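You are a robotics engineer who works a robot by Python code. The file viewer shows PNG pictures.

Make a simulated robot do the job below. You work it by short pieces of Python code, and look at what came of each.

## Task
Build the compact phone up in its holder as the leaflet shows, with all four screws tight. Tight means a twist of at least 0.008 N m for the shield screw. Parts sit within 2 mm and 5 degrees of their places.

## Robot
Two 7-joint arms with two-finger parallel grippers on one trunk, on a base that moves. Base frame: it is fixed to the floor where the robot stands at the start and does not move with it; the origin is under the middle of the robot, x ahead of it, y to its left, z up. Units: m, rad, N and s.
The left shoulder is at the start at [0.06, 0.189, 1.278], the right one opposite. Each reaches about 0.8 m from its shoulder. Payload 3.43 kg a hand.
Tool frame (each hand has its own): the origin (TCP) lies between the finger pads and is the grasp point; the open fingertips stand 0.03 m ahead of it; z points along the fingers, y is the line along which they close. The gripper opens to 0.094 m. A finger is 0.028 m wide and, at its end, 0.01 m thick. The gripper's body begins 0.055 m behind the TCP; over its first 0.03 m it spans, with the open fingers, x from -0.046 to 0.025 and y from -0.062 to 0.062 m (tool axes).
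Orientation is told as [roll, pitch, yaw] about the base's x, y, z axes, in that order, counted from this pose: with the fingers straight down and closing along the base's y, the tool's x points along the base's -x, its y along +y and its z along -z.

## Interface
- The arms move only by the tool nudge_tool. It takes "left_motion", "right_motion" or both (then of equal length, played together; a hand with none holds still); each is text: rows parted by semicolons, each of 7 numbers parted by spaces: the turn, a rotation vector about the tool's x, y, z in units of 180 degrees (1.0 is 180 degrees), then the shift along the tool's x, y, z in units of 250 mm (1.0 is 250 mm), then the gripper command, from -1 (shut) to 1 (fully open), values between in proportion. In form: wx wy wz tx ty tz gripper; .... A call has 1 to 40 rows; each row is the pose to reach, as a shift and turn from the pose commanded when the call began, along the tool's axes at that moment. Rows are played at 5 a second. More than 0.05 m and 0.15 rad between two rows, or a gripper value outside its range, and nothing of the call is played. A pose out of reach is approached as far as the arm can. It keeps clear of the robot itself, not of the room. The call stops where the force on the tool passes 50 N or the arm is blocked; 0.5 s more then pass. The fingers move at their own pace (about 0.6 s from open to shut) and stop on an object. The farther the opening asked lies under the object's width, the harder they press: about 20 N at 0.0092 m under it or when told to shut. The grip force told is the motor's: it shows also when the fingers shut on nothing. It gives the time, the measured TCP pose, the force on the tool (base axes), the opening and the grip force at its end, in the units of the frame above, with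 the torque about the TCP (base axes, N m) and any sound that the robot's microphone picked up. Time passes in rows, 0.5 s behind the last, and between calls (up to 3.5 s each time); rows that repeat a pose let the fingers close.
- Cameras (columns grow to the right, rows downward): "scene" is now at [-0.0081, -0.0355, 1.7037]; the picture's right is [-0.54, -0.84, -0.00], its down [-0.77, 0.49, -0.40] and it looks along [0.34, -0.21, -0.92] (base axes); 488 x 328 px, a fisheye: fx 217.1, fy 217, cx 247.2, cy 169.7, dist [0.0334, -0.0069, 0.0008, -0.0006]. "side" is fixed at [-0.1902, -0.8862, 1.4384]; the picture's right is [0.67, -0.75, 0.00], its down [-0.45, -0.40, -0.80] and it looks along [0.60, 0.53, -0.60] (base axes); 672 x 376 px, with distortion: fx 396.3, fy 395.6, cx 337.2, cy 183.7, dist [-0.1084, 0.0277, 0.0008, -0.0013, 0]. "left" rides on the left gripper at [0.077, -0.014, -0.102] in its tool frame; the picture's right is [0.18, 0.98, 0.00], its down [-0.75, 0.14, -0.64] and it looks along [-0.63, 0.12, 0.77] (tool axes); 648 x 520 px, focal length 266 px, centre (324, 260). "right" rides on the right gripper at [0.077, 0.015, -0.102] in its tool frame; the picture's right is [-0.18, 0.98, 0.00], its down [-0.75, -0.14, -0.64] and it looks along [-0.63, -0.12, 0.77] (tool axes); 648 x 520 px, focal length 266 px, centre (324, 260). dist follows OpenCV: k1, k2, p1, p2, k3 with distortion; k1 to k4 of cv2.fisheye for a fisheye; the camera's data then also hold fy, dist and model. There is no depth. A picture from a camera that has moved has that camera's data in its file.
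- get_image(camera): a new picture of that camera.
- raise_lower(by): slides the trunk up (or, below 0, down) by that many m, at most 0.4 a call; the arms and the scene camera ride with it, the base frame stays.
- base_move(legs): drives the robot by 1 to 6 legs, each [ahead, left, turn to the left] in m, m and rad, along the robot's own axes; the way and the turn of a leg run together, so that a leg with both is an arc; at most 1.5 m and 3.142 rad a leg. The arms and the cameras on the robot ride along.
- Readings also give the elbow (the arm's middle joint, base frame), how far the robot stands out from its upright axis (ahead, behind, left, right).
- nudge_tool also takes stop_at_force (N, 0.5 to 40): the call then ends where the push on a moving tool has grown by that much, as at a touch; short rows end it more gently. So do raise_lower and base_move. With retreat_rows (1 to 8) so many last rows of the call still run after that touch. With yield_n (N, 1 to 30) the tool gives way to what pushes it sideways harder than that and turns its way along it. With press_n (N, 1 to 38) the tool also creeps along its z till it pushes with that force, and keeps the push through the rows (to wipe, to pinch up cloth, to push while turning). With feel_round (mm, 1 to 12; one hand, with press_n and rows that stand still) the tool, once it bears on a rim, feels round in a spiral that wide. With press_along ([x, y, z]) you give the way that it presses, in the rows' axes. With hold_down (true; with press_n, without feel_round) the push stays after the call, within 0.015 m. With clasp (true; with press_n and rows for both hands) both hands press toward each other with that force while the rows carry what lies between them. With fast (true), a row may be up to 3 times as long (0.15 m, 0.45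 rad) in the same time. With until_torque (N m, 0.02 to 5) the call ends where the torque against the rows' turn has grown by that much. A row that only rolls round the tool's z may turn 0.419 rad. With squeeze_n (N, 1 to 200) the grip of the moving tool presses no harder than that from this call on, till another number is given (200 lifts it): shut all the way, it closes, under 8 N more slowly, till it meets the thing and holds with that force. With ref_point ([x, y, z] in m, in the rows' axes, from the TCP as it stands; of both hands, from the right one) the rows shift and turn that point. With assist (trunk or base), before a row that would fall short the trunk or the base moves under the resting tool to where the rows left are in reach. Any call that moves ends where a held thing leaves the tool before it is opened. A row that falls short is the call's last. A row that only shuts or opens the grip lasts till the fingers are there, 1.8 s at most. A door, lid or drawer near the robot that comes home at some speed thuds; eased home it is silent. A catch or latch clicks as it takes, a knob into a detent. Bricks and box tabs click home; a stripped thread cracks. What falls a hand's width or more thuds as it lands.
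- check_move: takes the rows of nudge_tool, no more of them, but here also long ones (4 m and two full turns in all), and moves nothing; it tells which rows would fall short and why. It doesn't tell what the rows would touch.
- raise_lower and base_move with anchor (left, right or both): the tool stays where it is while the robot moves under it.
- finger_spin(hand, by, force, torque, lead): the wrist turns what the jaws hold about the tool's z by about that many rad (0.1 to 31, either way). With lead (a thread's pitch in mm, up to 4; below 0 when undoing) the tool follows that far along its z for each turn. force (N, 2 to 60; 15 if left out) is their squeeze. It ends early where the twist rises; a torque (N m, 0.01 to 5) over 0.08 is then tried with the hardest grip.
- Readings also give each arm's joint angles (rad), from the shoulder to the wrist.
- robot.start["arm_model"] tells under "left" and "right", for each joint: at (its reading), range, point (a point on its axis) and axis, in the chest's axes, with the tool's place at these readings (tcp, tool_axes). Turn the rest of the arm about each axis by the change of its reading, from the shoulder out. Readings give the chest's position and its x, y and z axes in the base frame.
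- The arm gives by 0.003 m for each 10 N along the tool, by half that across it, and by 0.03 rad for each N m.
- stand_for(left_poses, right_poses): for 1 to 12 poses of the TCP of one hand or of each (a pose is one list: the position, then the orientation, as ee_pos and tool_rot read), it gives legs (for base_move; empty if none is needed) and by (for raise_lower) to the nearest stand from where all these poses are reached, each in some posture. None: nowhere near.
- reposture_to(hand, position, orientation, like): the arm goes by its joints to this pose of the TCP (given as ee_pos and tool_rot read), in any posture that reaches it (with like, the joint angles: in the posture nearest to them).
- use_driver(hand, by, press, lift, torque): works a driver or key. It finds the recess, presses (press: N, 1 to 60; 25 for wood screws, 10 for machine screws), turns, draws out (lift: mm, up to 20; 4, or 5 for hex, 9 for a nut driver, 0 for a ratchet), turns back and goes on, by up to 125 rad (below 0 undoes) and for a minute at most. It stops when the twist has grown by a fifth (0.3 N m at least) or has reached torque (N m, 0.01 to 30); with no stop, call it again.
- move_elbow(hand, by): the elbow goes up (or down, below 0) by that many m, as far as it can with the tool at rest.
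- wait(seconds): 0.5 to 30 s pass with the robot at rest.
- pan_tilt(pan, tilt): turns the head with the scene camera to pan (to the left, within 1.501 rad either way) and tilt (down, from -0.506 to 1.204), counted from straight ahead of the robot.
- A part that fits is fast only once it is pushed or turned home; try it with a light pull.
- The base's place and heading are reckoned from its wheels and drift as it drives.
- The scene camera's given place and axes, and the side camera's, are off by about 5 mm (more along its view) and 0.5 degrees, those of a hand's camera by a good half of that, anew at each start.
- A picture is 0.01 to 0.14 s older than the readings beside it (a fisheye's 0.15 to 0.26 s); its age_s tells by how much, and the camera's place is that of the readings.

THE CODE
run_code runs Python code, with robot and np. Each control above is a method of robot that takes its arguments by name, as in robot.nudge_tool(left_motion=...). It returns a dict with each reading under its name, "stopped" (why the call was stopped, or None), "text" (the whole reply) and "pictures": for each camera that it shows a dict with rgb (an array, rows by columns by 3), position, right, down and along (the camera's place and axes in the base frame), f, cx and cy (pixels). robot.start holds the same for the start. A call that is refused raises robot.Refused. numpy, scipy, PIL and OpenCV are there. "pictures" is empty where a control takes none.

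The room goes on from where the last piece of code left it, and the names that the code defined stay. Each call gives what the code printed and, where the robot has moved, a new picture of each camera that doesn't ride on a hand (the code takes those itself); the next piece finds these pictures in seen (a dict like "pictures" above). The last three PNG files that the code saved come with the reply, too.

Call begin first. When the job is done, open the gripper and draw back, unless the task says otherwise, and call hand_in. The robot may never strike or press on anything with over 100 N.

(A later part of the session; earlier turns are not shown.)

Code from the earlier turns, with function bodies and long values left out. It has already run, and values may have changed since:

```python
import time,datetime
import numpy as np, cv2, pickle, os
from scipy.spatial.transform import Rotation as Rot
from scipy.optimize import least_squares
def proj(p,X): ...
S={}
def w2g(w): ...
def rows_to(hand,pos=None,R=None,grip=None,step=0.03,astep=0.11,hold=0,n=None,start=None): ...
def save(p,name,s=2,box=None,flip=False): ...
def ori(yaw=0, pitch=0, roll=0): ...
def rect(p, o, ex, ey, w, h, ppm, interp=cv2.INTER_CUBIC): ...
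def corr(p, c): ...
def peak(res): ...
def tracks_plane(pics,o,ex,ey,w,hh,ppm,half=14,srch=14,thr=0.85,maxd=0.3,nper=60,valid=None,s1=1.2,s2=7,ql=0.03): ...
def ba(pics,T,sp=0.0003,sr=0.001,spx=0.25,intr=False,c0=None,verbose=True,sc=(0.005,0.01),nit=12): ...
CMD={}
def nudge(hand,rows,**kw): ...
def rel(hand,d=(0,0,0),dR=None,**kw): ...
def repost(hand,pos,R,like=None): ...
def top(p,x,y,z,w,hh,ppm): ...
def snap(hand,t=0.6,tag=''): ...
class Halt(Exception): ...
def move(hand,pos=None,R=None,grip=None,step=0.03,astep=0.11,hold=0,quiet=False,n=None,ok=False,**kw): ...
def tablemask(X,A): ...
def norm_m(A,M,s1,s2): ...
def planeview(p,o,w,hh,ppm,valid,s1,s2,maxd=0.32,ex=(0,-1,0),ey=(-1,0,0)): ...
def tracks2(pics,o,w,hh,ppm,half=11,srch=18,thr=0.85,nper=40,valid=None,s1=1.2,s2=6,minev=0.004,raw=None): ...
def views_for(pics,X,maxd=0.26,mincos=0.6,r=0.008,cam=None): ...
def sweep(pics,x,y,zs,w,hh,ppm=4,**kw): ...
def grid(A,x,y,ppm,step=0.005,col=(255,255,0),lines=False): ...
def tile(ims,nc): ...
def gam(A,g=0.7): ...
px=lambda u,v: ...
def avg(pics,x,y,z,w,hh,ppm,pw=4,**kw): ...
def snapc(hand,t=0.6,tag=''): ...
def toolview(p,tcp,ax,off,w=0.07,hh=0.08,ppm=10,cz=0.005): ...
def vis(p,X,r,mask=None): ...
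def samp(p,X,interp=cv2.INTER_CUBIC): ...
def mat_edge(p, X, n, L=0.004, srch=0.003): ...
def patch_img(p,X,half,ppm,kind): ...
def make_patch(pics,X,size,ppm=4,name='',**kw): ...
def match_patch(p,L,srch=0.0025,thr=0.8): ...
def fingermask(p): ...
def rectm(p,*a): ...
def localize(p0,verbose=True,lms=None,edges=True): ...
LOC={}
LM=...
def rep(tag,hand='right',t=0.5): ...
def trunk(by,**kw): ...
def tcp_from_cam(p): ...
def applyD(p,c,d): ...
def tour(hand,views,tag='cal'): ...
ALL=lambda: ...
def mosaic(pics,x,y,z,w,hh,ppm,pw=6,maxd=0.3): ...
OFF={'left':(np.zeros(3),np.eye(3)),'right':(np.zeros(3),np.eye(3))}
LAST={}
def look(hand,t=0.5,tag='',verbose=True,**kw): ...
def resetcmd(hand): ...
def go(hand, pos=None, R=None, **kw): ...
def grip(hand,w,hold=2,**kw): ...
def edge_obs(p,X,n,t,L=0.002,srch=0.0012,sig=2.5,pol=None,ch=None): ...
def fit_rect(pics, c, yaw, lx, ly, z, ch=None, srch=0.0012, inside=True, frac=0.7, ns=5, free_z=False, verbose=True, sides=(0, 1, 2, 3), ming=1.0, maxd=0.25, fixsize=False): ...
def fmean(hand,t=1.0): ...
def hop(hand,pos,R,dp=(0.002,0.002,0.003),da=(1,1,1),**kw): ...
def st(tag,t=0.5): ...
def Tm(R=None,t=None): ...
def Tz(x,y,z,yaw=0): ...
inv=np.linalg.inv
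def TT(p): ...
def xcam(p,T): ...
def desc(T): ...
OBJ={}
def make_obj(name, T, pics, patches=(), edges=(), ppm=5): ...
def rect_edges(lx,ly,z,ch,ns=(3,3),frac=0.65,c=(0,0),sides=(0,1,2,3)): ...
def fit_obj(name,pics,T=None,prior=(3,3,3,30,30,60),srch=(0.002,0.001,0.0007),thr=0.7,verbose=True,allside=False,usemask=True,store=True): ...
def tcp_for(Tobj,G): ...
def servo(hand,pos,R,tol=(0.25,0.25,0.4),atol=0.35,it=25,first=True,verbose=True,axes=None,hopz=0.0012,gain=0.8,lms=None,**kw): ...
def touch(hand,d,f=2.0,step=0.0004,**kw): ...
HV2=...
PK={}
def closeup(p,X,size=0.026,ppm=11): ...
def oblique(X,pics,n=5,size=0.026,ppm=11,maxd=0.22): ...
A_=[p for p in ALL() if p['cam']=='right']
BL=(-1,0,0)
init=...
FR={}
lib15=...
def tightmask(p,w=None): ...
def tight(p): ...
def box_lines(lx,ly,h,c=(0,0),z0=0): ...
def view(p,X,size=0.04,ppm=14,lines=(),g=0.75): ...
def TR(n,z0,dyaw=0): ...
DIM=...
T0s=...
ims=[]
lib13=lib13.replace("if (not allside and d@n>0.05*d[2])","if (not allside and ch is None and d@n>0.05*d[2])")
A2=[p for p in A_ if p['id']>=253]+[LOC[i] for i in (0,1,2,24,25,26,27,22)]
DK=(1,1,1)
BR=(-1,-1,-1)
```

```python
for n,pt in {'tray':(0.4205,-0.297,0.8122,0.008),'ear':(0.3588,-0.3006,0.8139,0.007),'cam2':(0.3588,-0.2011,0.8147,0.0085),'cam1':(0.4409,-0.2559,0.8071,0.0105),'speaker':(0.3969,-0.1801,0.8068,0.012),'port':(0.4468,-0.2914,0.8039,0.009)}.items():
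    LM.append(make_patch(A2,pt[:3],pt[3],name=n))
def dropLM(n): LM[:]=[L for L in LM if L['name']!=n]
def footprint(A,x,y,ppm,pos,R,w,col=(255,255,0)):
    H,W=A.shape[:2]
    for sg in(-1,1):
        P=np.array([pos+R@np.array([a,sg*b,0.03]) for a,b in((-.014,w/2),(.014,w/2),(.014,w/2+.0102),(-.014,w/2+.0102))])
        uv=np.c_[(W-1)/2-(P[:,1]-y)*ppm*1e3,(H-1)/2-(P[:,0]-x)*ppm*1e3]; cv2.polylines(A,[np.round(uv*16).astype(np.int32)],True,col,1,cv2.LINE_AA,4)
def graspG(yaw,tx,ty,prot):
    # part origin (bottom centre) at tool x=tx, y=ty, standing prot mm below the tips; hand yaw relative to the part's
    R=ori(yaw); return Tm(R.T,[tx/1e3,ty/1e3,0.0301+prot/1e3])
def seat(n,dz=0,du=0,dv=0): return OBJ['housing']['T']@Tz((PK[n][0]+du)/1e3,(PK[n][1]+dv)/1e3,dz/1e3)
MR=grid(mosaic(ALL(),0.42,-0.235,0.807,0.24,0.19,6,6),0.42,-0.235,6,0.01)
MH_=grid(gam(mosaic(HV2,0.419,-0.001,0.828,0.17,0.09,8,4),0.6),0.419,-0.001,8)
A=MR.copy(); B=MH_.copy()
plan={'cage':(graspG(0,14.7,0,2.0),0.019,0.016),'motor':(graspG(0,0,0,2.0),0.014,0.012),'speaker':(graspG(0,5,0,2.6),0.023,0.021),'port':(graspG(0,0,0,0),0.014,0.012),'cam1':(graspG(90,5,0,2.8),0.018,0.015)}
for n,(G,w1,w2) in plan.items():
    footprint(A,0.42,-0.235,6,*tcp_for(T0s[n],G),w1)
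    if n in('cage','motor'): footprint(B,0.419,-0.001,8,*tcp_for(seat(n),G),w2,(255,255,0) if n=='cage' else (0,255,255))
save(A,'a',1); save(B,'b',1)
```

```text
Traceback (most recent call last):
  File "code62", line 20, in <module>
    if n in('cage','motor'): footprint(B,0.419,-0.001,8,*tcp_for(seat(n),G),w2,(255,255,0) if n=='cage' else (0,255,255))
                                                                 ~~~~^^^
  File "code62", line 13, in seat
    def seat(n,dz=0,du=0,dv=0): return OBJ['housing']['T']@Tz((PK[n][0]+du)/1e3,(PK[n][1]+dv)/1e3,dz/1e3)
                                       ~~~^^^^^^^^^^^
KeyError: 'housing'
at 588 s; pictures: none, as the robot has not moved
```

```python
TH=Tz(0.41909,-0.0010,0.8258,0.02)
VH=[xcam(p,inv(TH)) for p in HV2]
BOSS0=[(21.2,36),(-21.6,36.2),(15.2,-60.3),(-22.1,-56.6)]
def circ_center(V,u,v,z,r,ch,free_z=True,srch=0.0007):
    x=np.array([u,v,z,r],float)
    for rep_ in range(2):
        obs=[]
        for p in V:
            for a in np.arange(12)*np.pi/6:
                n=np.array([np.cos(a),np.sin(a),0]); X=x[:3]/1e3+n*x[3]/1e3
                if not vis(p,X,0.002,p.get('mask'))[0] or np.linalg.norm(p['position']-X)>0.2: continue
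                d=p['position']-X
                if d@n>0.03*d[2] and r>1.2: continue
                m=edge_obs(p,X,n,np.array([-n[1],n[0],0]),L=0.0003,srch=srch,ch=ch)
                if m and m[1]>1: obs.append((p['position']*1e3,(X+m[0]*n)*1e3))
            p.pop('rgbf',None)
        C_,Y=map(np.array,zip(*obs))
        f=lambda y:np.r_[(np.linalg.norm((C_+(Y-C_)*((y[2]-C_[:,2])/(Y[:,2]-C_[:,2]))[:,None])[:,:2]-y[:2],axis=1)-y[3])*10,(y[2]-z)*(0.3 if free_z else 100)]
        x=least_squares(f,x,loss='soft_l1').x
    return np.round(x,2),len(obs)
BOSS=[]
for u,v in BOSS0:
    x,n=circ_center(VH,u,v,4.9,2.2,(-1,-0.5,1)); print(x,n); BOSS.append(x[:2])
make_obj('housing',TH,HV2,patches=[(*b,4.9,4) for b in BOSS]+[(-3.6,-6.1,0,18)]+[(-3.6+a,-6.1+b,0,10) for a in(-13,13) for b in(-13,13)],edges=rect_edges(59.6,132.4,6.1,None,ns=(3,7),frac=0.7))
fit_obj('housing',HV2,store=False)
A=MR.copy(); B=MH_.copy()
for n,(G,w1,w2) in plan.items():
    footprint(A,0.42,-0.235,6,*tcp_for(T0s[n],G),w1)
    if n in('cage','motor'): footprint(B,0.419,-0.001,8,*tcp_for(seat(n),G),w2,(255,255,0) if n=='cage' else (0,255,255))
save(A,'a',1); save(B,'b',1)
```

```text
[21.35 36.44  5.22  1.92] 37
[-21.58  36.46   5.05   1.95] 53
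[ 15.36 -60.18   5.1    1.93] 46
[-22.09 -56.95   5.07   1.93] 52
  obj housing xyz [419.06  -1.   825.81] rx -0.04 ry 0.07 yaw 0.01 | n 187 pat 38 res 0.6 sd [0.01 0.01 0.02 0.58 1.18 0.28]
at 588 s; pictures: a.png, b.png
```

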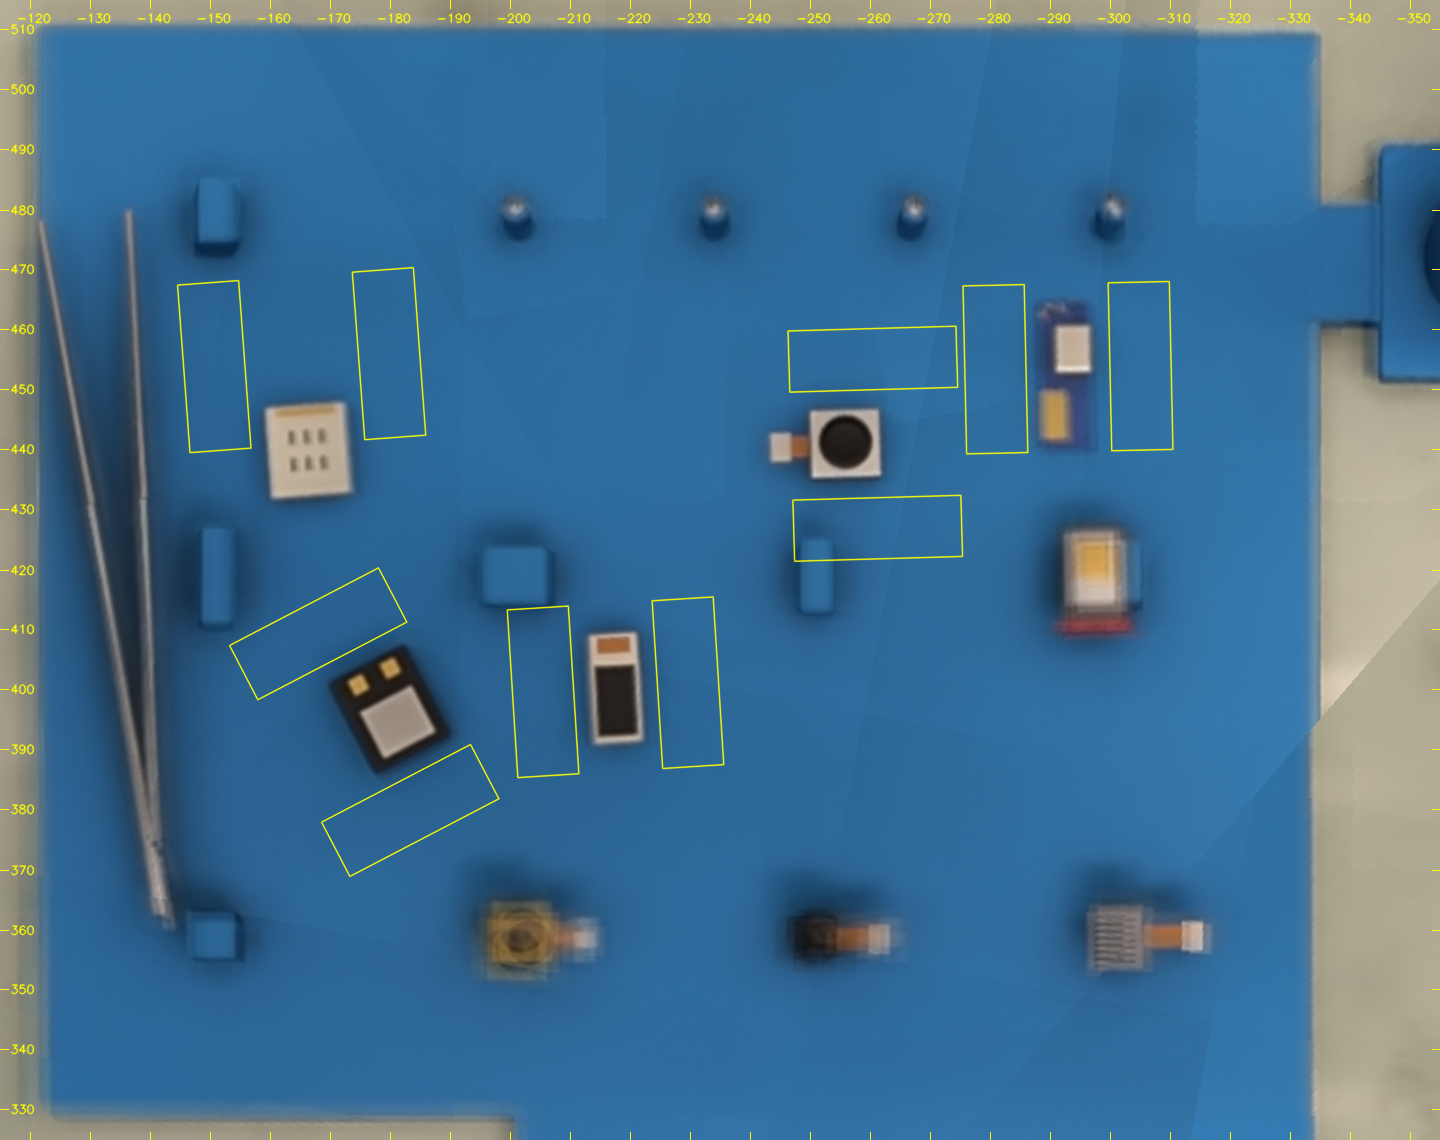

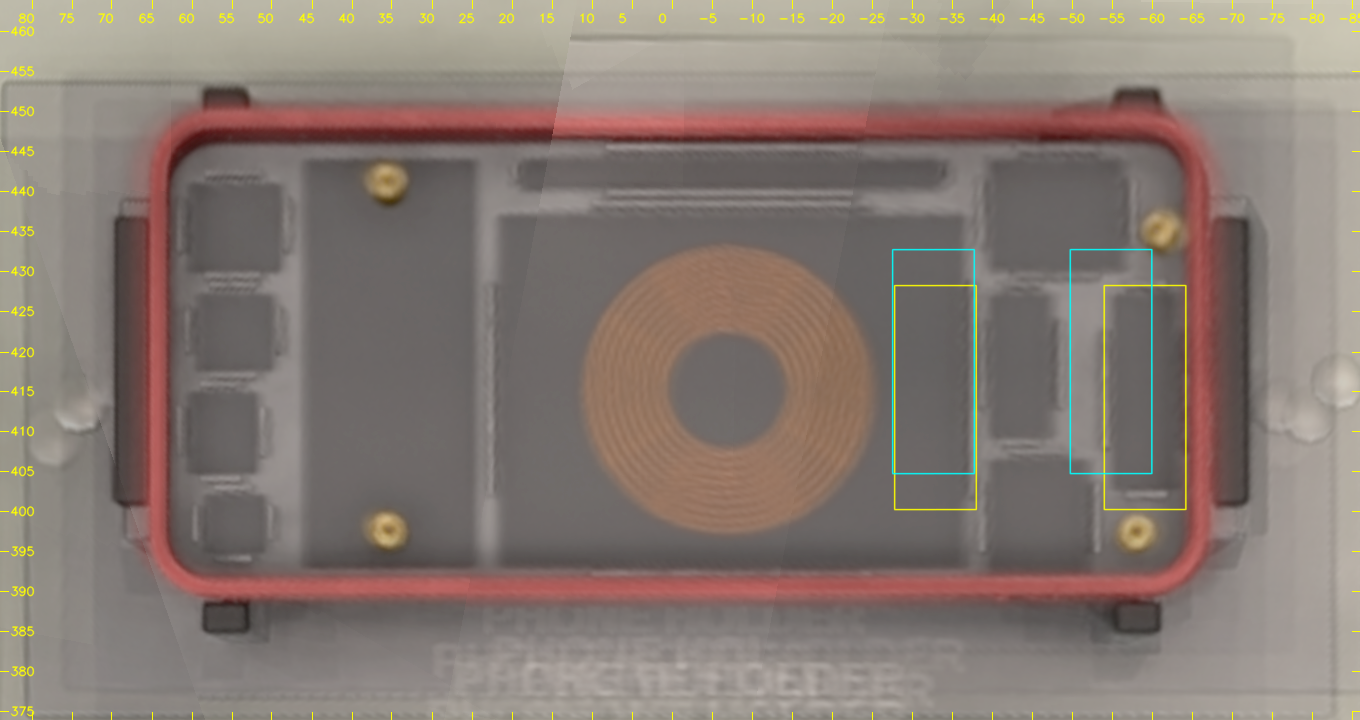

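```python
lib16=r'''
HOLD={}
def tcp_for(Tobj,G):
    M=Tobj@inv(G); return M[:3,3],M[:3,:3]
def show(n,p,T=None,name='a',size=0.05,ppm=14,more=()):
    T=OBJ[n]['T'] if T is None else T
    A=view(p,T[:3,3]+T[:3,2]*DIM[n][2]/1e3,size,ppm); B=view(p,T[:3,3]+T[:3,2]*DIM[n][2]/1e3,size,ppm,[(T,box_lines(*DIM[n]),(0,255,0))]+list(more))
    save(tile([A,B],2),name,1)
def approach(hand,n,G,wopen,clear=0.014,tol=(0.4,0.25,0.25),f=2.5):
    pos,R=tcp_for(OBJ[n]['T'],G); dropLM(n)
    go(hand,pos+[0,0,0.04],R,grip=w2g(wopen),quiet=True)
    p=servo(hand,pos+[0,0,clear],R,tol=(0.7,0.5,1),axes=R,atol=0.4)
    fit_obj(n,tight(p),prior=(2,2,.05,2,2,15)); pos,R=tcp_for(OBJ[n]['T'],G)
    go(hand,pos+[0,0,0.0003],R,step=0.0012,stop_at_force=f,quiet=True)
    p=servo(hand,pos,R,tol=tol,axes=R,atol=0.4,first=False,it=40)
    return p
def close(hand,n,sq=6,prior=(1.5,1.5,.1,10,10,40)):
    T=OBJ[n]['T']; grip(hand,0,hold=5,squeeze_n=sq); p=look(hand,verbose=False)
    T=fit_obj(n,tight(p),T,prior=prior); G=inv(TT(p))@T; HOLD[hand]=G; print('  in hand',desc(G)); return p
def inhand(hand,n,p=None,prior=(1,.5,.3,20,20,30),upd_=True):
    if p is None: p=look(hand,verbose=False)
    T=fit_obj(n,tight(p),TT(p)@HOLD[hand],prior=prior); G=inv(TT(p))@T; print('  in hand',desc(G),'w',S[hand+'_gripper_width'])
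    if upd_: HOLD[hand]=G
    return p
'''
open('lib16.py','w').write(lib16); exec(lib16)
p=approach('right','cage',graspG(0,14.7,0,1.8),0.019)
show('cage',p)
```

```text
servo right it 2 ok err mm [0.14 0.51 0.04] deg [-0.31 -0.12 -0.09] sd [0.03 0.03 0.03] id 266 F [-0.2 -0.3  0.1]
  obj cage xyz [ 440.28 -166.31  802.  ] rx -0.01 ry 0.00 yaw 4.36 | n 22 pat 8 res 0.4 sd [0.04 0.03 0.05 1.99 1.99 6.34]
  servo right it 32 ok err mm [-0.13 -0.21 -0.14] deg [0.15 0.06 0.24] sd [0.03 0.03 0.03] id 299 F [-0.9  0.6 -0.2]
at 618 s; pictures: scene, side, a.png
```

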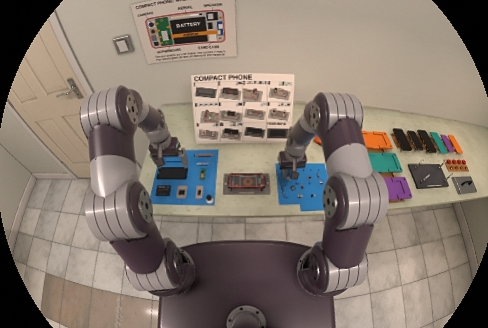

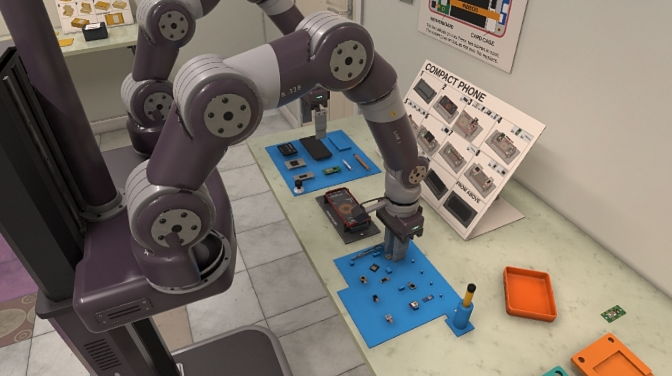

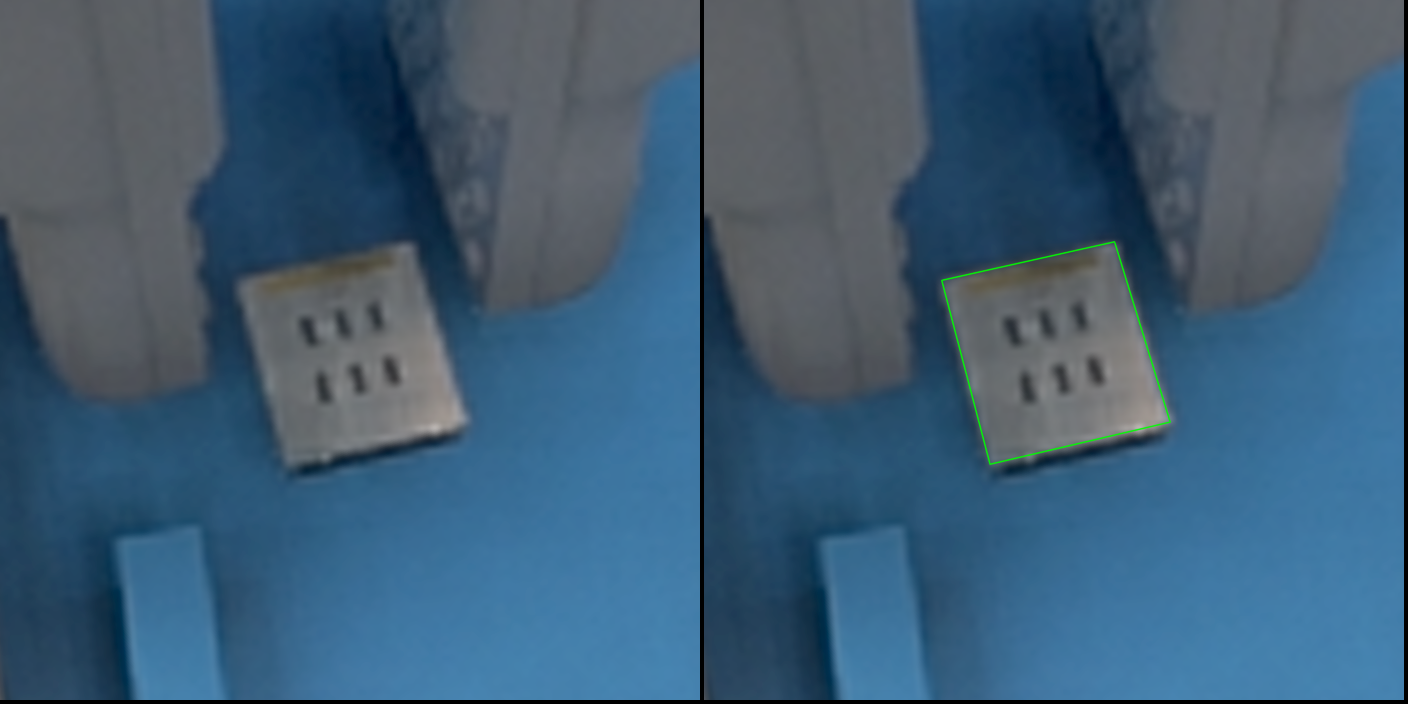

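```python
p=close('right','cage')
rel('right',[0,0,0.004],step=0.001); p2=inhand('right','cage'); show('cage',p2)
```

```text
right p [ 0.4552 -0.1659  0.8338] ypr [ 4.7  -0.17  0.06] F [0.6 0.1 3.4] w 0.0129 gf 5.6 stop None
  obj cage xyz [ 440.12 -165.63  802.  ] rx -0.05 ry 0.05 yaw 4.82 | n 15 pat 6 res 0.2 sd [ 0.07  0.05  0.1   9.73  8.87 10.03]
  in hand xyz [14.24  0.13 31.63] rx 179.87 ry 0.14 yaw 179.78
right p [ 0.4557 -0.1638  0.8361] ypr [ 4.47 -0.11  0.11] F [-0.5 -0.2 -0.1] w 0.0129 gf 5.2 stop None
  obj cage xyz [ 439.81 -164.74  805.56] rx -0.10 ry 0.15 yaw 4.73 | n 15 pat 6 res 0.3 sd [ 0.16  0.08  0.29 17.83 13.98 10.31]
  in hand xyz [14.23  0.12 31.67] rx 179.80 ry -0.03 yaw 179.85 w 0.0129
at 622 s; pictures: scene, side, a.png
```

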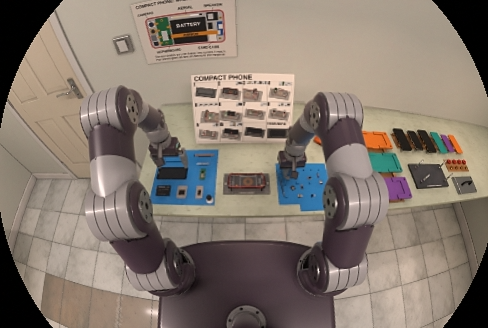

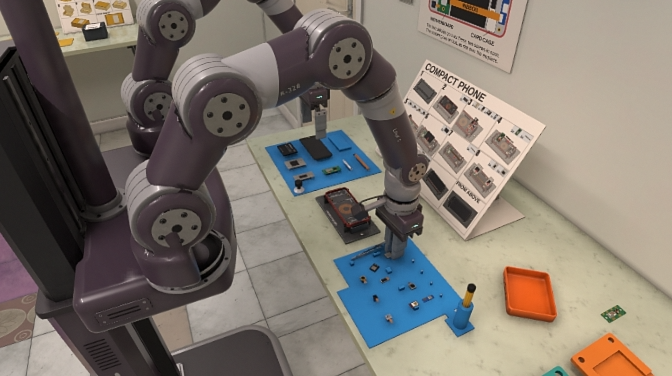

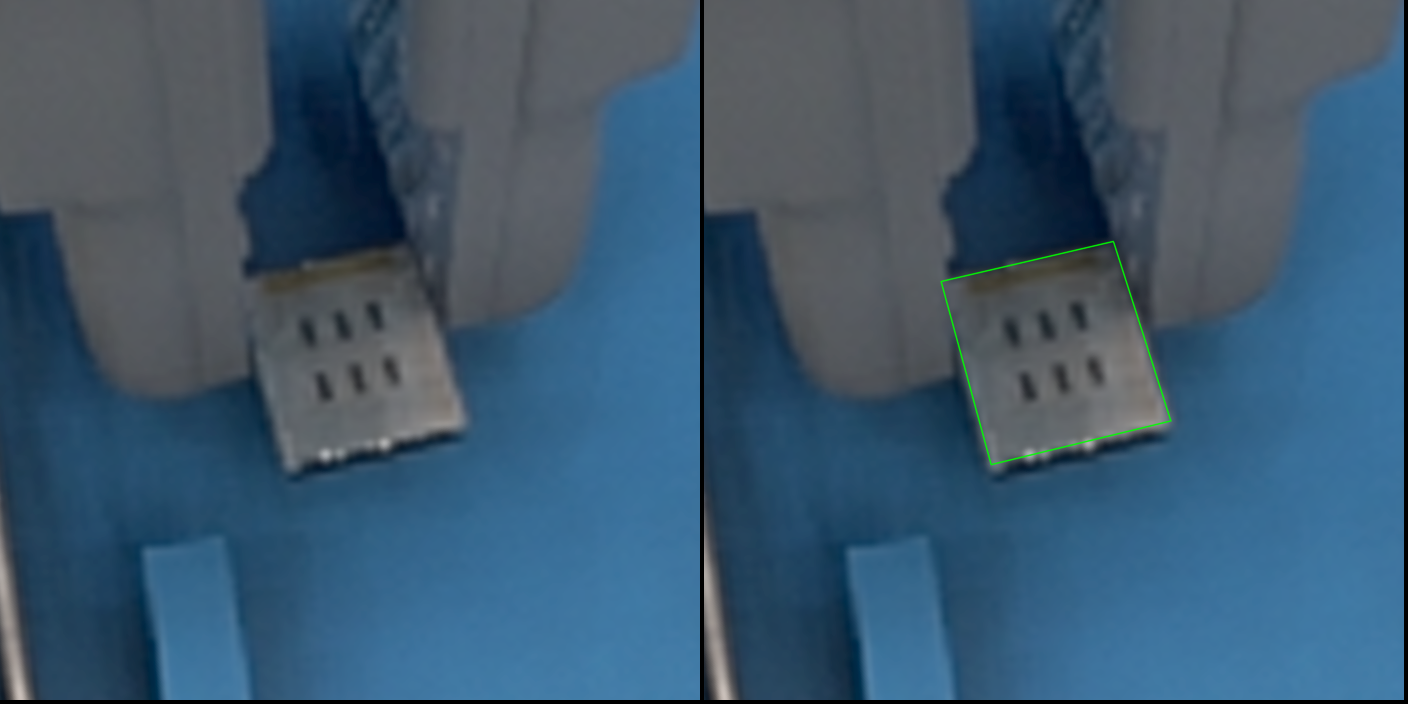

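```python
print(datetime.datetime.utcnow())
def release(hand,n,dw=0.004,rows=1,**kw):
    p0=LAST[hand]; Tb=TT(p0)@HOLD[hand]; w=S[hand+'_gripper_width']
    nudge(hand,[np.r_[np.zeros(6),w2g(w+dw)]]*rows,**kw); p=look(hand,verbose=False); return Tb,p0,p
home=Tz(0.4403,-0.1663,0.802,4.3)
def droptest(dw,**kw):
    servo('right',*tcp_for(home@Tz(0,0,0.0035),HOLD['right']),tol=0.6,verbose=False)
    Tb,p0,p=release('right','cage',dw,**kw); T=Tb.copy(); T=Tz(*Tb[:2,3],0.802,Rot.from_matrix(Tb[:3,:3]).as_euler('xyz',degrees=True)[2])
    T=fit_obj('cage',tight(p),T,prior=(2,2,.05,2,2,60),verbose=False); D=inv(Tb)@T
    print('DROP dw',dw,kw,'part',desc(D),'hand',np.round((p['tcpv'][0]-p0['tcpv'][0])*1e3,2),'w',S['right_gripper_width'])
def repick(prot=2.0):
    pos,R=tcp_for(OBJ['cage']['T'],graspG(0,14.7,0,prot)); grip('right',0.019,hold=0)
    go('right',pos+[0,0,0.0005],R,step=0.0012,quiet=True); servo('right',pos,R,tol=(0.8,0.6,0.3),first=False,verbose=False,atol=0.5); close('right','cage')
for k in range(4):
    droptest(0.0045); repick()
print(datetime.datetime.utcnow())
```

```text
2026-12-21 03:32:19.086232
DROP dw 0.0045 {} part xyz [ 0.46  0.45 -3.77] rx 0.14 ry 0.26 yaw -0.12 hand [ 0.42  0.61 -1.39] w 0.0181
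right p [ 0.4556 -0.1664  0.8358] ypr [4.01 0.17 0.29] F [-0.3  0.4  0.1] w 0.0191 gf 0.1 stop None
right p [ 0.4571 -0.1646  0.8337] ypr [ 4.07 -0.29 -0.23] F [-0.2  0.4  0.2] w 0.0129 gf 5.4 stop None
  obj cage xyz [ 440.69 -165.46  802.  ] rx 0.13 ry 0.08 yaw 4.39 | n 17 pat 7 res 0.4 sd [0.06 0.05 0.1  9.54 8.79 8.02]
  in hand xyz [15.26  0.14 32.1 ] rx -179.68 ry 0.16 yaw 179.67
  !! cmd off by [ 0.0047  0.0045 -0.0017]
  !! cmd off by [ 0.0043  0.0047 -0.0004]
  !! cmd off by [ 0.0045  0.0045 -0.0006]
DROP dw 0.0045 {} part xyz [-0.06 -0.28 -3.22] rx -0.13 ry -0.05 yaw -0.19 hand [-0.4  -0.04 -1.  ] w 0.018
  !! cmd off by [ 0.0045  0.004  -0.0012]
right p [ 0.455  -0.1659  0.8371] ypr [ 4.07  0.06 -0.17] F [0.5 0.3 1.1] w 0.0189 gf 0.1 stop None
right p [ 0.4549 -0.1671  0.8333] ypr [ 4.07 -0.11  0.17] F [0.  0.  0.3] w 0.0129 gf 6.8 stop None
  obj cage xyz [ 440.15 -167.26  802.01] rx -0.00 ry -0.39 yaw 4.18 | n 13 pat 5 res 0.5 sd [ 0.07  0.05  0.1   9.75  8.93 10.79]
  in hand xyz [14.05  0.03 31.65] rx 179.82 ry 0.54 yaw 179.84
DROP dw 0.0045 {} part xyz [-0.33  0.11 -3.27] rx -0.03 ry -0.08 yaw 0.25 hand [0.28 0.56 0.41] w 0.0176
right p [ 0.4544 -0.1654  0.8377] ypr [ 4.01 -0.52  0.  ] F [-0.1  0.6  1.1] w 0.0183 gf 0.0 stop None
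right p [ 0.4551 -0.1642  0.8339] ypr [4.53 0.11 0.06] F [ 0.1  0.3 -0.4] w 0.013 gf 6.0 stop None
  obj cage xyz [ 440.67 -164.76  802.01] rx -0.22 ry -0.27 yaw 5.12 | n 15 pat 6 res 0.5 sd [ 0.07  0.05  0.1   9.74  8.9  10.24]
  in hand xyz [13.96  0.04 31.58] rx 179.82 ry 0.08 yaw 179.42
DROP dw 0.0045 {} part xyz [-1.1  -0.58 -3.82] rx 0.20 ry 0.18 yaw -1.02 hand [-0.16 -0.53 -0.02] w 0.0182
right p [ 0.4536 -0.1655  0.8371] ypr [ 4.01 -0.11 -0.17] F [-0.3  0.7 -0.1] w 0.0187 gf 0.1 stop None
right p [ 0.4536 -0.1671  0.8334] ypr [ 3.55 -0.17  0.46] F [-0.2 -0.4  1. ] w 0.0126 gf 6.6 stop None
  obj cage xyz [ 439.7  -167.13  802.01] rx -0.15 ry -0.40 yaw 4.40 | n 15 pat 6 res 0.5 sd [ 0.07  0.05  0.1   9.76  8.96 10.18]
  in hand xyz [13.57 -0.07 32.23] rx 179.44 ry 0.69 yaw 179.12
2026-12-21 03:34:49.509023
at 671 s; pictures: scene, side
```

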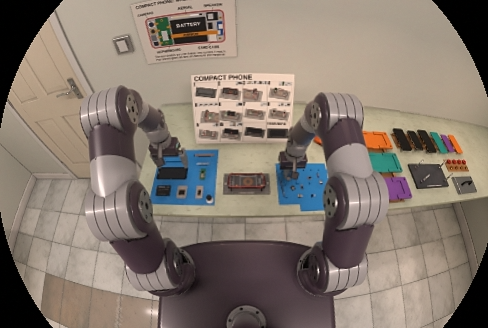

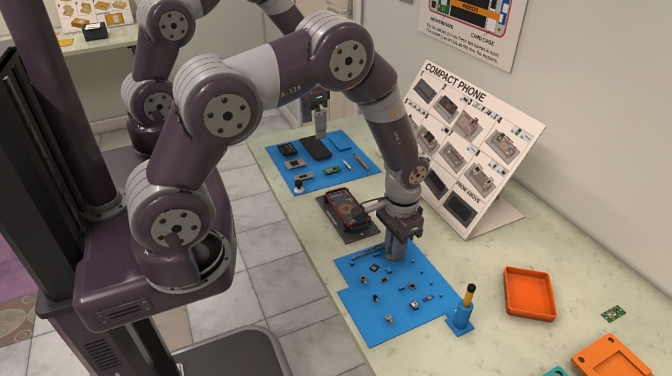

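```python
lib17=r'''
def look(hand,t=0.5,tag='',verbose=True,**kw):
    p=localize(snap(hand,t,tag),verbose,**kw); LOC[p['id']]=p; LAST[hand]=p
    CMD[hand]=p['tcpv']; OFF[hand]=(np.zeros(3),np.eye(3)); p.pop('rgbf',None)
    return p
def seat(n,dz=0,du=0,dv=0): return OBJ['housing']['T']@Tz((PK[n][0]+du)/1e3,(PK[n][1]+dv)/1e3,dz/1e3)
def inseat(n,T=None): return desc(inv(seat(n))@(OBJ[n]['T'] if T is None else T))
def held(hand): return TT(LAST[hand])@HOLD[hand]
'''
open('lib17.py','w').write(lib17); exec(lib17)
look('right')
grip('right',0.019,hold=1); p=look('right'); fit_obj('cage',tight(p),prior=(2,2,.05,2,2,40))
for k in range(4):
    pos,R=tcp_for(OBJ['cage']['T'],graspG(0,15.3,0,2.15))
    servo('right',pos,R,tol=(0.5,0.5,0.3),first=False,atol=0.4); close('right','cage'); t=HOLD['right'][:3,3]*1e3
    if 14.5<t[0]<16.2 and 31.8<t[2]<32.5: break
    grip('right',0.019,hold=1); p=look('right',verbose=False); fit_obj('cage',tight(p),prior=(2,2,.05,2,2,40))
```

```text
loc right 351 n 68 med 0.07 d [ 0.7   1.09  0.37 -0.95  0.18  0.4 ] sd [0.03 0.03 0.03] tcp [ 453.44 -166.42  834.16] [ 3.51 -0.29  0.39]
right p [ 0.4536 -0.1668  0.8332] ypr [3.55 0.23 0.23] F [-0.2 -0.1 -1. ] w 0.0186 gf 0.0 stop None
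  loc right 352 n 64 med 0.08 d [-0.6  -0.13 -0.12  0.14  0.71 -0.44] sd [0.03 0.03 0.03] tcp [ 453.32 -166.09  833.88] [3.51 0.19 0.33]
  obj cage xyz [ 439.25 -167.04  802.01] rx -0.15 ry -0.38 yaw 3.63 | n 22 pat 8 res 0.4 sd [0.04 0.03 0.05 1.99 1.98 6.77]
  servo right it 11 ok err mm [ 0.34 -0.29  0.11] deg [-0.01  0.31 -0.09] sd [0.03 0.03 0.03] id 364 F [-0.1  0.5 -1.1]
right p [ 0.4546 -0.1664  0.8332] ypr [ 3.55 -0.17 -0.11] F [ 0.6 -1.3 -0.4] w 0.0129 gf 5.6 stop None
  obj cage xyz [ 439.47 -167.07  802.02] rx -0.11 ry -0.64 yaw 4.61 | n 16 pat 6 res 0.2 sd [0.06 0.05 0.1  9.68 8.69 9.58]
  in hand xyz [15.52 -0.05 31.59] rx -179.89 ry 0.69 yaw 178.89
right p [ 0.4545 -0.1661  0.8333] ypr [ 3.5   0.29 -0.11] F [ 0.5 -0.1 -1.1] w 0.0192 gf 0.1 stop None
  obj cage xyz [ 439.3  -167.02  802.02] rx -0.12 ry -0.63 yaw 4.65 | n 22 pat 8 res 0.3 sd [0.04 0.03 0.05 1.99 1.98 6.4 ]
  servo right it 4 ok err mm [ 0.19 -0.14 -0.1 ] deg [-0.18  0.08 -0.16] sd [0.03 0.03 0.03] id 371 F [ 0.4 -0.2  0.1]
right p [ 0.4534 -0.1665  0.8335] ypr [ 4.41  0.34 -0.29] F [ 0.3 -0.3  0. ] w 0.0125 gf 5.5 stop None
  obj cage xyz [ 439.28 -167.35  802.02] rx -0.07 ry -0.75 yaw 5.13 | n 15 pat 6 res 0.2 sd [0.07 0.05 0.1  9.72 8.88 9.88]
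  in hand xyz [15.78 -0.05 31.84] rx -179.76 ry 0.36 yaw 179.32
at 691 s; pictures: scene, side
```

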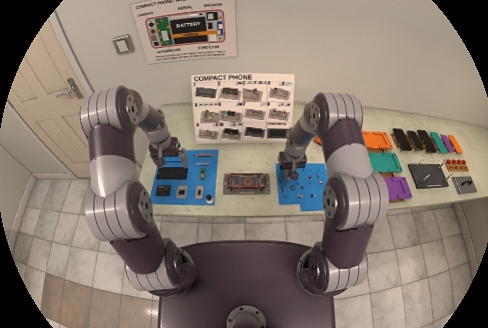

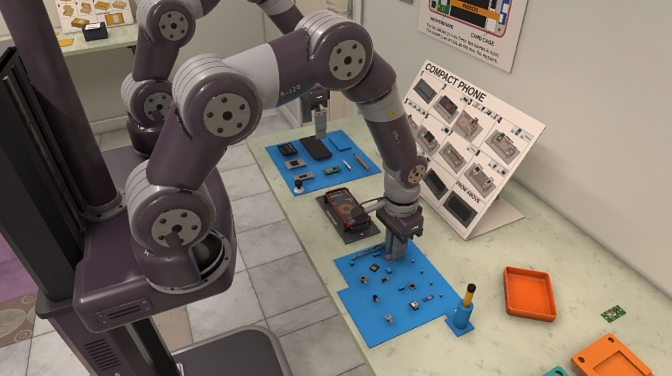

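```python
def flat(T,z=None):
    return Tz(T[0,3],T[1,3],T[2,3] if z is None else z,np.degrees(np.arctan2(T[1,0],T[0,0])))
def squareG(G):
    # the pads square the part: its side axis lies along tool y
    R=G[:3,:3].copy(); k=np.argmax(np.abs(R[1,:2])); a=R[:,k]; b=np.array([0,np.sign(a[1]),0.]); ax=np.cross(a,b)
    return Tm(Rot.from_rotvec(ax).as_matrix()@R,G[:3,3])
HOLD['right']=squareG(inv(TT(LAST['right']))@flat(OBJ['cage']['T'],0.802)); print(desc(HOLD['right']))
grip('right',0,hold=2,squeeze_n=9)
rel('right',[0,0,0.05],step=0.008,quiet=True)
pos,R=tcp_for(seat('cage',25,1),HOLD['right']); go('right',pos,R,step=0.02)
p=servo('right',*tcp_for(seat('cage',9,1),HOLD['right']),tol=(0.5,0.5,1)); inhand('right','cage',p,upd_=False); fit_obj('housing',p,store=False)
go('right',*tcp_for(seat('cage',3.5,1),HOLD['right']),step=0.0008,stop_at_force=2.5)
p=servo('right',*tcp_for(seat('cage',3,0.4),HOLD['right']),tol=(0.25,0.25,0.6),hopz=0.0008); inhand('right','cage',p,upd_=False)
show('cage',p,more=[(seat('cage'),box_lines(15,13,0),(255,0,255))])
```

```text
xyz [15.78 -0.05 31.86] rx -180.00 ry -0.38 yaw 180.00
right p [ 0.4546 -0.1657  0.8329] ypr [ 4.41  0.57 -0.4 ] F [0.8 0.4 0.8] w 0.0125 gf 5.7 stop None
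right p [ 0.4161 -0.0488  0.8835] ypr [0.06 0.63 0.23] F [-0.4 -0.2  0.2] w 0.0125 gf 7.6 stop None
  servo right it 7 ok err mm [-0.02  0.32  0.08] deg [ 0.22 -0.18  0.09] sd [0.03 0.03 0.03] id 380 F [-0.2 -0.1  0. ]
  obj cage xyz [400.74 -45.65 834.88] rx 0.08 ry -1.25 yaw 1.19 | n 17 pat 7 res 0.4 sd [ 0.16  0.08  0.29 17.49 13.91  9.74]
  in hand xyz [15.73 -0.07 31.81] rx 179.87 ry 0.68 yaw 178.92 w 0.0125
  obj housing xyz [419.16  -1.   825.73] rx 0.07 ry 0.10 yaw 0.03 | n 16 pat 4 res 0.3 sd [0.08 0.05 0.13 2.89 2.57 1.48]
right p [ 0.4156 -0.0475  0.8609] ypr [0.06 0.63 0.23] F [ 0.1  0.  -0.2] w 0.0125 gf 7.9 stop None
  servo right it 8 ok err mm [-0.13 -0.16  0.19] deg [ 0.21 -0.22  0.09] sd [0.03 0.03 0.03] id 389 F [ 1.2 -0.2 -0.2]
  obj cage xyz [400.02 -46.13 828.98] rx 0.19 ry -0.96 yaw 0.77 | n 15 pat 6 res 0.2 sd [ 0.16  0.08  0.29 17.83 14.19 10.14]
  in hand xyz [15.77 -0.07 31.81] rx 179.99 ry 0.36 yaw 179.34 w 0.0125
at 711 s; pictures: scene, side, a.png
```

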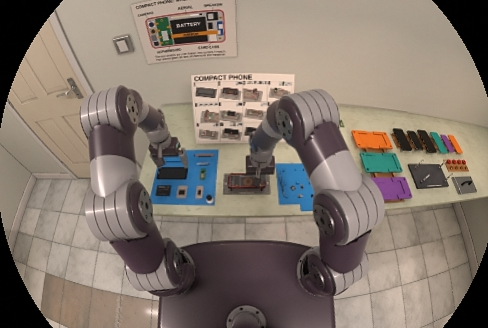

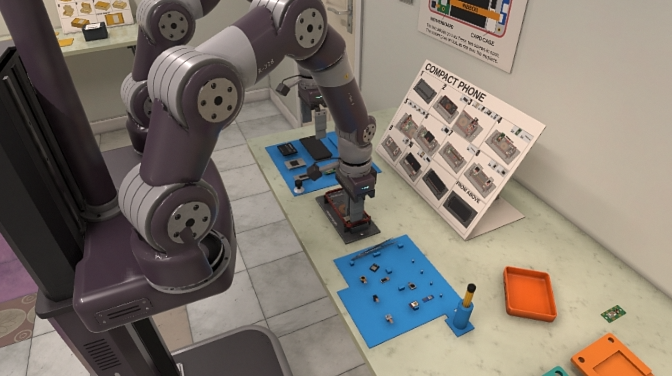

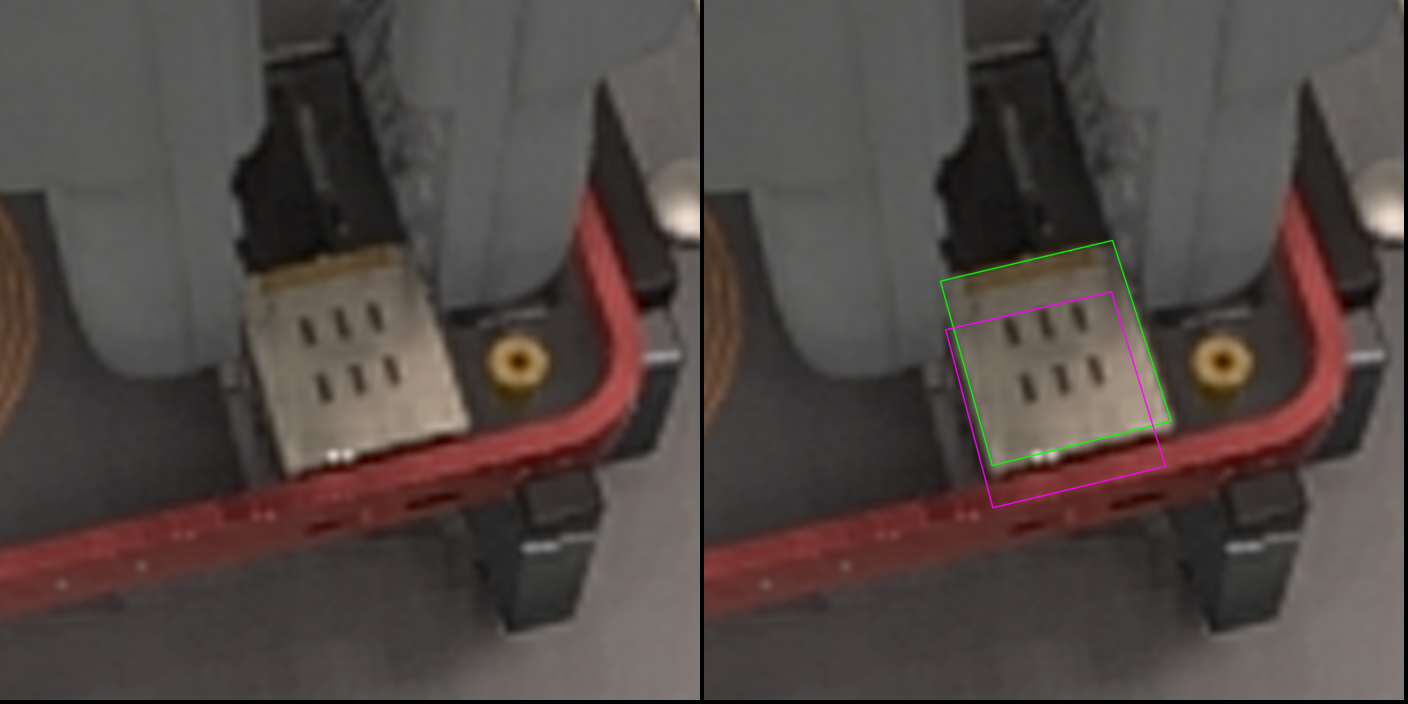

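```python
def down(hand,n,dz,du=0,dv=0,f=2,step=0.0005):
    pos,R=tcp_for(seat(n,dz,du,dv),HOLD[hand]); d=pos-CMD[hand][0]
    r=nudge(hand,rows_to(hand,pos,CMD[hand][1],n=int(np.ceil(np.linalg.norm(d)/step)),start=CMD[hand]),stop_at_force=f)
    F=fmean(hand,0.8); p=look(hand,0,verbose=False); print('  down: stopped',bool(r['stopped']),'F',np.round(F,1),'by hand',inseat(n,held(hand))); return p
p=down('right','cage',-0.6,du=0.1); inhand('right','cage',p,upd_=False); print(inseat('cage'))
show('cage',p,more=[(seat('cage'),box_lines(15,13,3.85),(255,0,255))])
```

```text
>> stopped in row 6 (right hand): the force on the tool changed by as much as was asked; the commanded pose now lies on the row's line, as far along as the tool got
  down: stopped True F [-0.2  0.1  0.8] by hand xyz [ 0.35  0.07 -0.06] rx 0.21 ry -0.18 yaw 0.10
  obj cage xyz [399.96 -45.99 825.79] rx 0.19 ry -0.67 yaw 0.75 | n 13 pat 5 res 0.2 sd [ 0.16  0.09  0.29 17.89 13.98 10.8 ]
  in hand xyz [15.78 -0.07 31.81] rx 179.99 ry 0.10 yaw 179.37 w 0.0125
xyz [ 0.35  0.05 -0.01] rx 0.19 ry -0.67 yaw 0.73
at 713 s; pictures: scene, side, a.png
```

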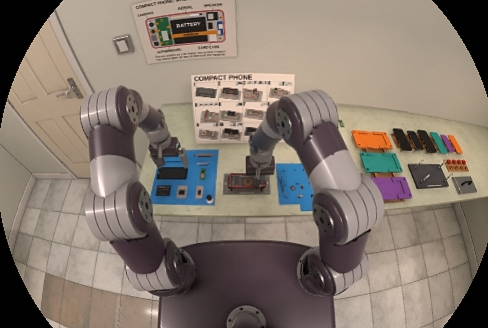

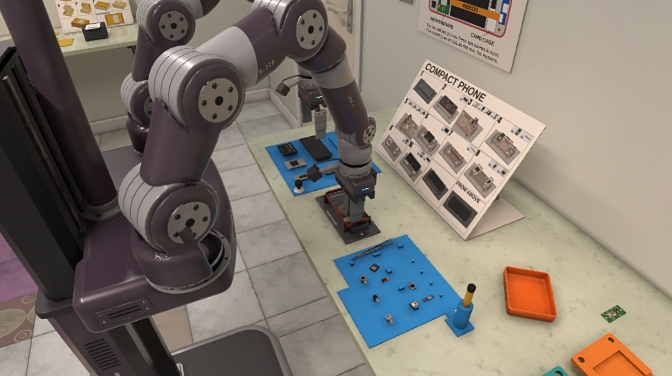

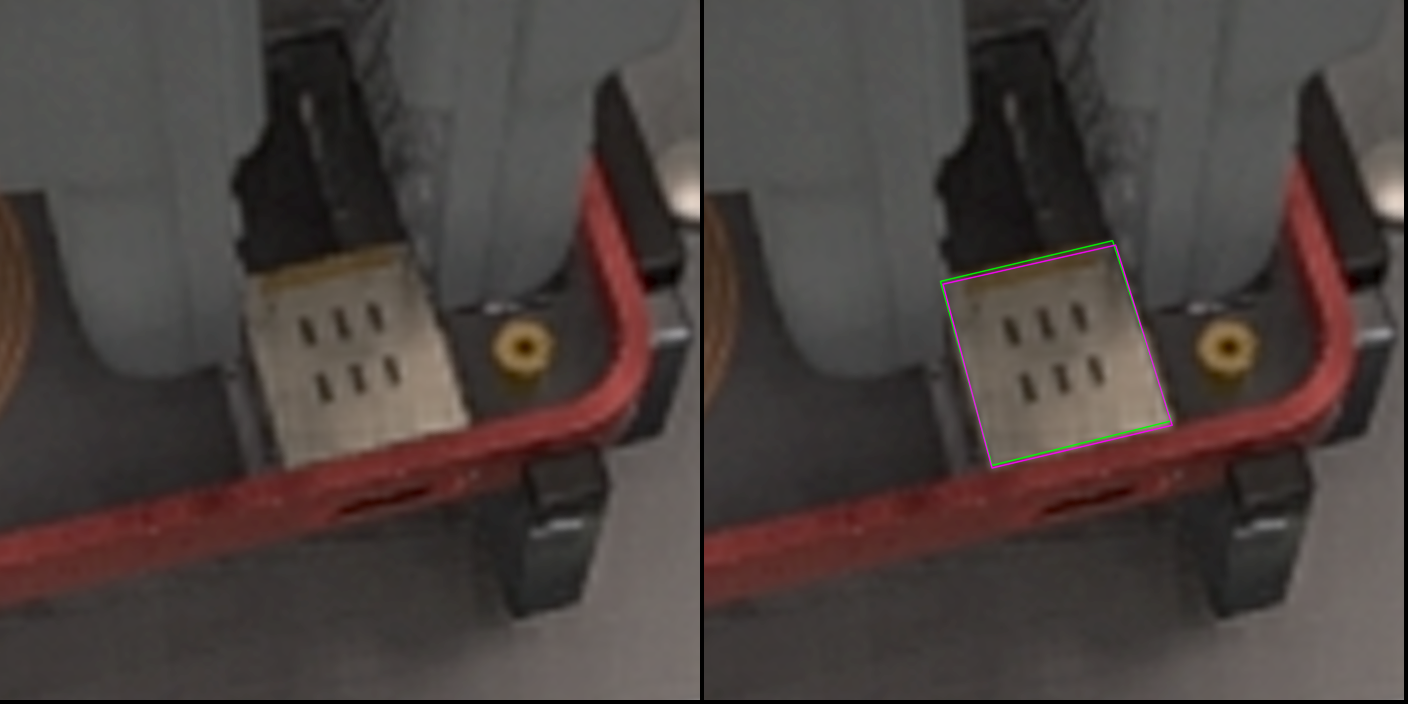

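```python
for dv in (0.5,0.75,1.0):
    rel('right',[0,0,0.0028],quiet=True)
    servo('right',*tcp_for(seat('cage',2.6,0.2,dv),HOLD['right']),tol=(0.35,0.15,0.6),hopz=0.0008,first=False,verbose=False)
    print('aim',dv,inseat('cage',held('right')))
    p=down('right','cage',-0.6,du=0.2,dv=dv,f=1.5); fit_obj('housing',p,store=False); inhand('right','cage',p,upd_=False)
```

```text
aim 0.5 xyz [0.37 0.63 2.21] rx 0.21 ry -0.22 yaw 0.10
  >> stopped in row 6 (right hand): the force on the tool changed by as much as was asked; the commanded pose now lies on the row's line, as far along as the tool got
  down: stopped True F [ 0.1  0.3 -0.2] by hand xyz [ 1.2  -0.7   0.22] rx 0.21 ry -0.18 yaw 0.10
  obj housing xyz [419.19  -0.83 824.71] rx -1.84 ry -1.39 yaw -1.08 | n 11 pat 2 res 0.4 sd [0.2  0.12 0.34 4.24 3.81 2.95]
  obj cage xyz [400.82 -46.74 826.09] rx 0.31 ry -1.00 yaw 0.70 | n 15 pat 6 res 0.3 sd [ 0.16  0.08  0.29 17.84 14.06 10.17]
  in hand xyz [15.77 -0.04 31.79] rx -179.89 ry 0.43 yaw 179.42 w 0.0125
aim 0.75 xyz [0.37 0.9  1.97] rx 0.20 ry -0.23 yaw 0.10
  >> stopped in row 6 (right hand): the force on the tool changed by as much as was asked; the commanded pose now lies on the row's line, as far along as the tool got
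  down: stopped True F [-0.4  0.1  0.7] by hand xyz [ 0.87  0.75 -0.06] rx 0.22 ry -0.17 yaw 0.09
  obj housing xyz [418.63  -0.93 825.67] rx 0.08 ry 0.09 yaw -0.05 | n 14 pat 3 res 0.3 sd [0.1  0.06 0.14 2.65 2.77 1.99]
  obj cage xyz [400.51 -45.27 825.79] rx 0.41 ry -1.08 yaw 0.52 | n 15 pat 6 res 0.2 sd [ 0.16  0.08  0.29 17.87 14.25 10.2 ]
  in hand xyz [15.74 -0.03 31.81] rx -179.81 ry 0.53 yaw 179.59 w 0.0125
aim 1.0 xyz [0.66 1.01 2.59] rx 0.21 ry -0.21 yaw 0.11
  >> stopped in row 7 (right hand): the force on the tool changed by as much as was asked; the commanded pose now lies on the row's line, as far along as the tool got
  down: stopped True F [-0.  -0.2  0.1] by hand xyz [ 0.34  0.64 -0.03] rx 0.20 ry -0.21 yaw 0.09
  obj housing xyz [418.6   -0.91 825.71] rx -0.01 ry 0.09 yaw -0.09 | n 14 pat 3 res 0.3 sd [0.1  0.06 0.14 2.76 2.78 2.06]
  obj cage xyz [399.98 -45.39 825.82] rx 0.39 ry -1.15 yaw 0.45 | n 15 pat 6 res 0.4 sd [ 0.16  0.08  0.29 17.87 14.2  10.17]
  in hand xyz [15.74 -0.04 31.81] rx -179.81 ry 0.56 yaw 179.66 w 0.0125
at 749 s; pictures: scene, side
```

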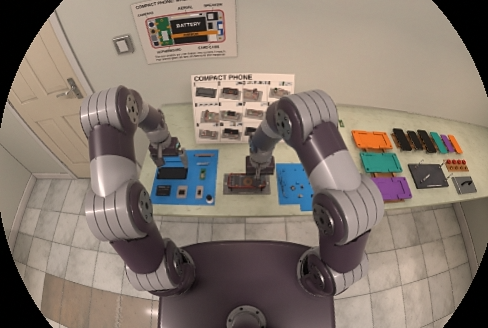

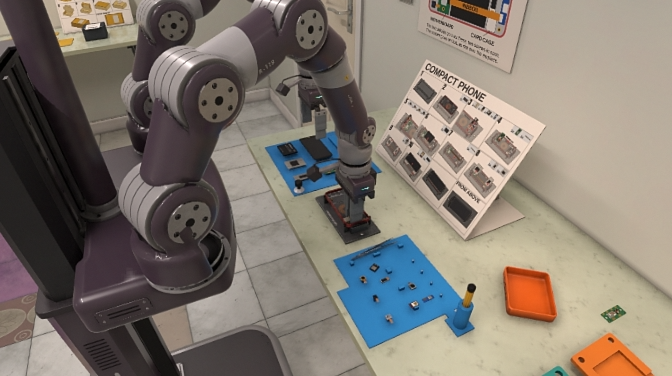

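```python
def side(d,f=1.5):
    d=np.array(d,float)/1e3; r=nudge('right',rows_to('right',CMD['right'][0]+d,CMD['right'][1],n=int(np.linalg.norm(d)/0.0003),start=CMD['right']),stop_at_force=f)
    F=fmean('right',0.8); p=look('right',0,verbose=False); Th=fit_obj('housing',p,TH,store=False,prior=(1,1,.1,1,1,5),verbose=False)
    print('side',d*1e3,'stop',bool(r['stopped']),'F',np.round(F,1),'rel housing',desc(inv(Th@Tz(PK['cage'][0]/1e3,PK['cage'][1]/1e3,0))@held('right')),'| housing',desc(Th)); return p
p=side([0,2.1,0.2]); p=side([0,-3.3,0]); p=side([0,1.2,0]); p=side([2.4,0,0])
show('cage',p,held('right'),more=[(seat('cage'),box_lines(15,13,3.85),(255,0,255))])
```

```text
>> stopped in row 4 (right hand): the force on the tool changed by as much as was asked; the commanded pose now lies on the row's line, as far along as the tool got
side [0.  2.1 0.2] stop True F [0.1 0.1 1.6] rel housing xyz [ 0.57  0.6  -0.04] rx 0.22 ry -0.21 yaw 0.17 | housing xyz [418.63  -0.92 825.73] rx -0.01 ry 0.01 yaw -0.07
  >> stopped in row 6 (right hand): the force on the tool changed by as much as was asked; the commanded pose now lies on the row's line, as far along as the tool got
side [ 0.  -3.3  0. ] stop True F [-0.4  0.3  0. ] rel housing xyz [ 0.49 -0.04  0.23] rx 0.21 ry -0.22 yaw 0.15 | housing xyz [418.63  -1.07 825.77] rx -0.01 ry 0.02 yaw -0.03
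side [0.  1.2 0. ] stop False F [-0.1 -0.   0.3] rel housing xyz [0.06 1.58 0.73] rx 0.21 ry -0.21 yaw 0.14 | housing xyz [418.63  -1.07 825.79] rx 0.00 ry 0.01 yaw -0.01
  >> stopped in row 3 (right hand): the force on the tool changed by as much as was asked; the commanded pose now lies on the row's line, as far along as the tool got
side [2.4 0.  0. ] stop True F [-0.2 -0.2  0. ] rel housing xyz [0.84 1.75 0.24] rx 0.20 ry -0.22 yaw 0.16 | housing xyz [418.64  -1.05 825.75] rx -0.00 ry 0.01 yaw -0.03
at 758 s; pictures: scene, side, a.png
```

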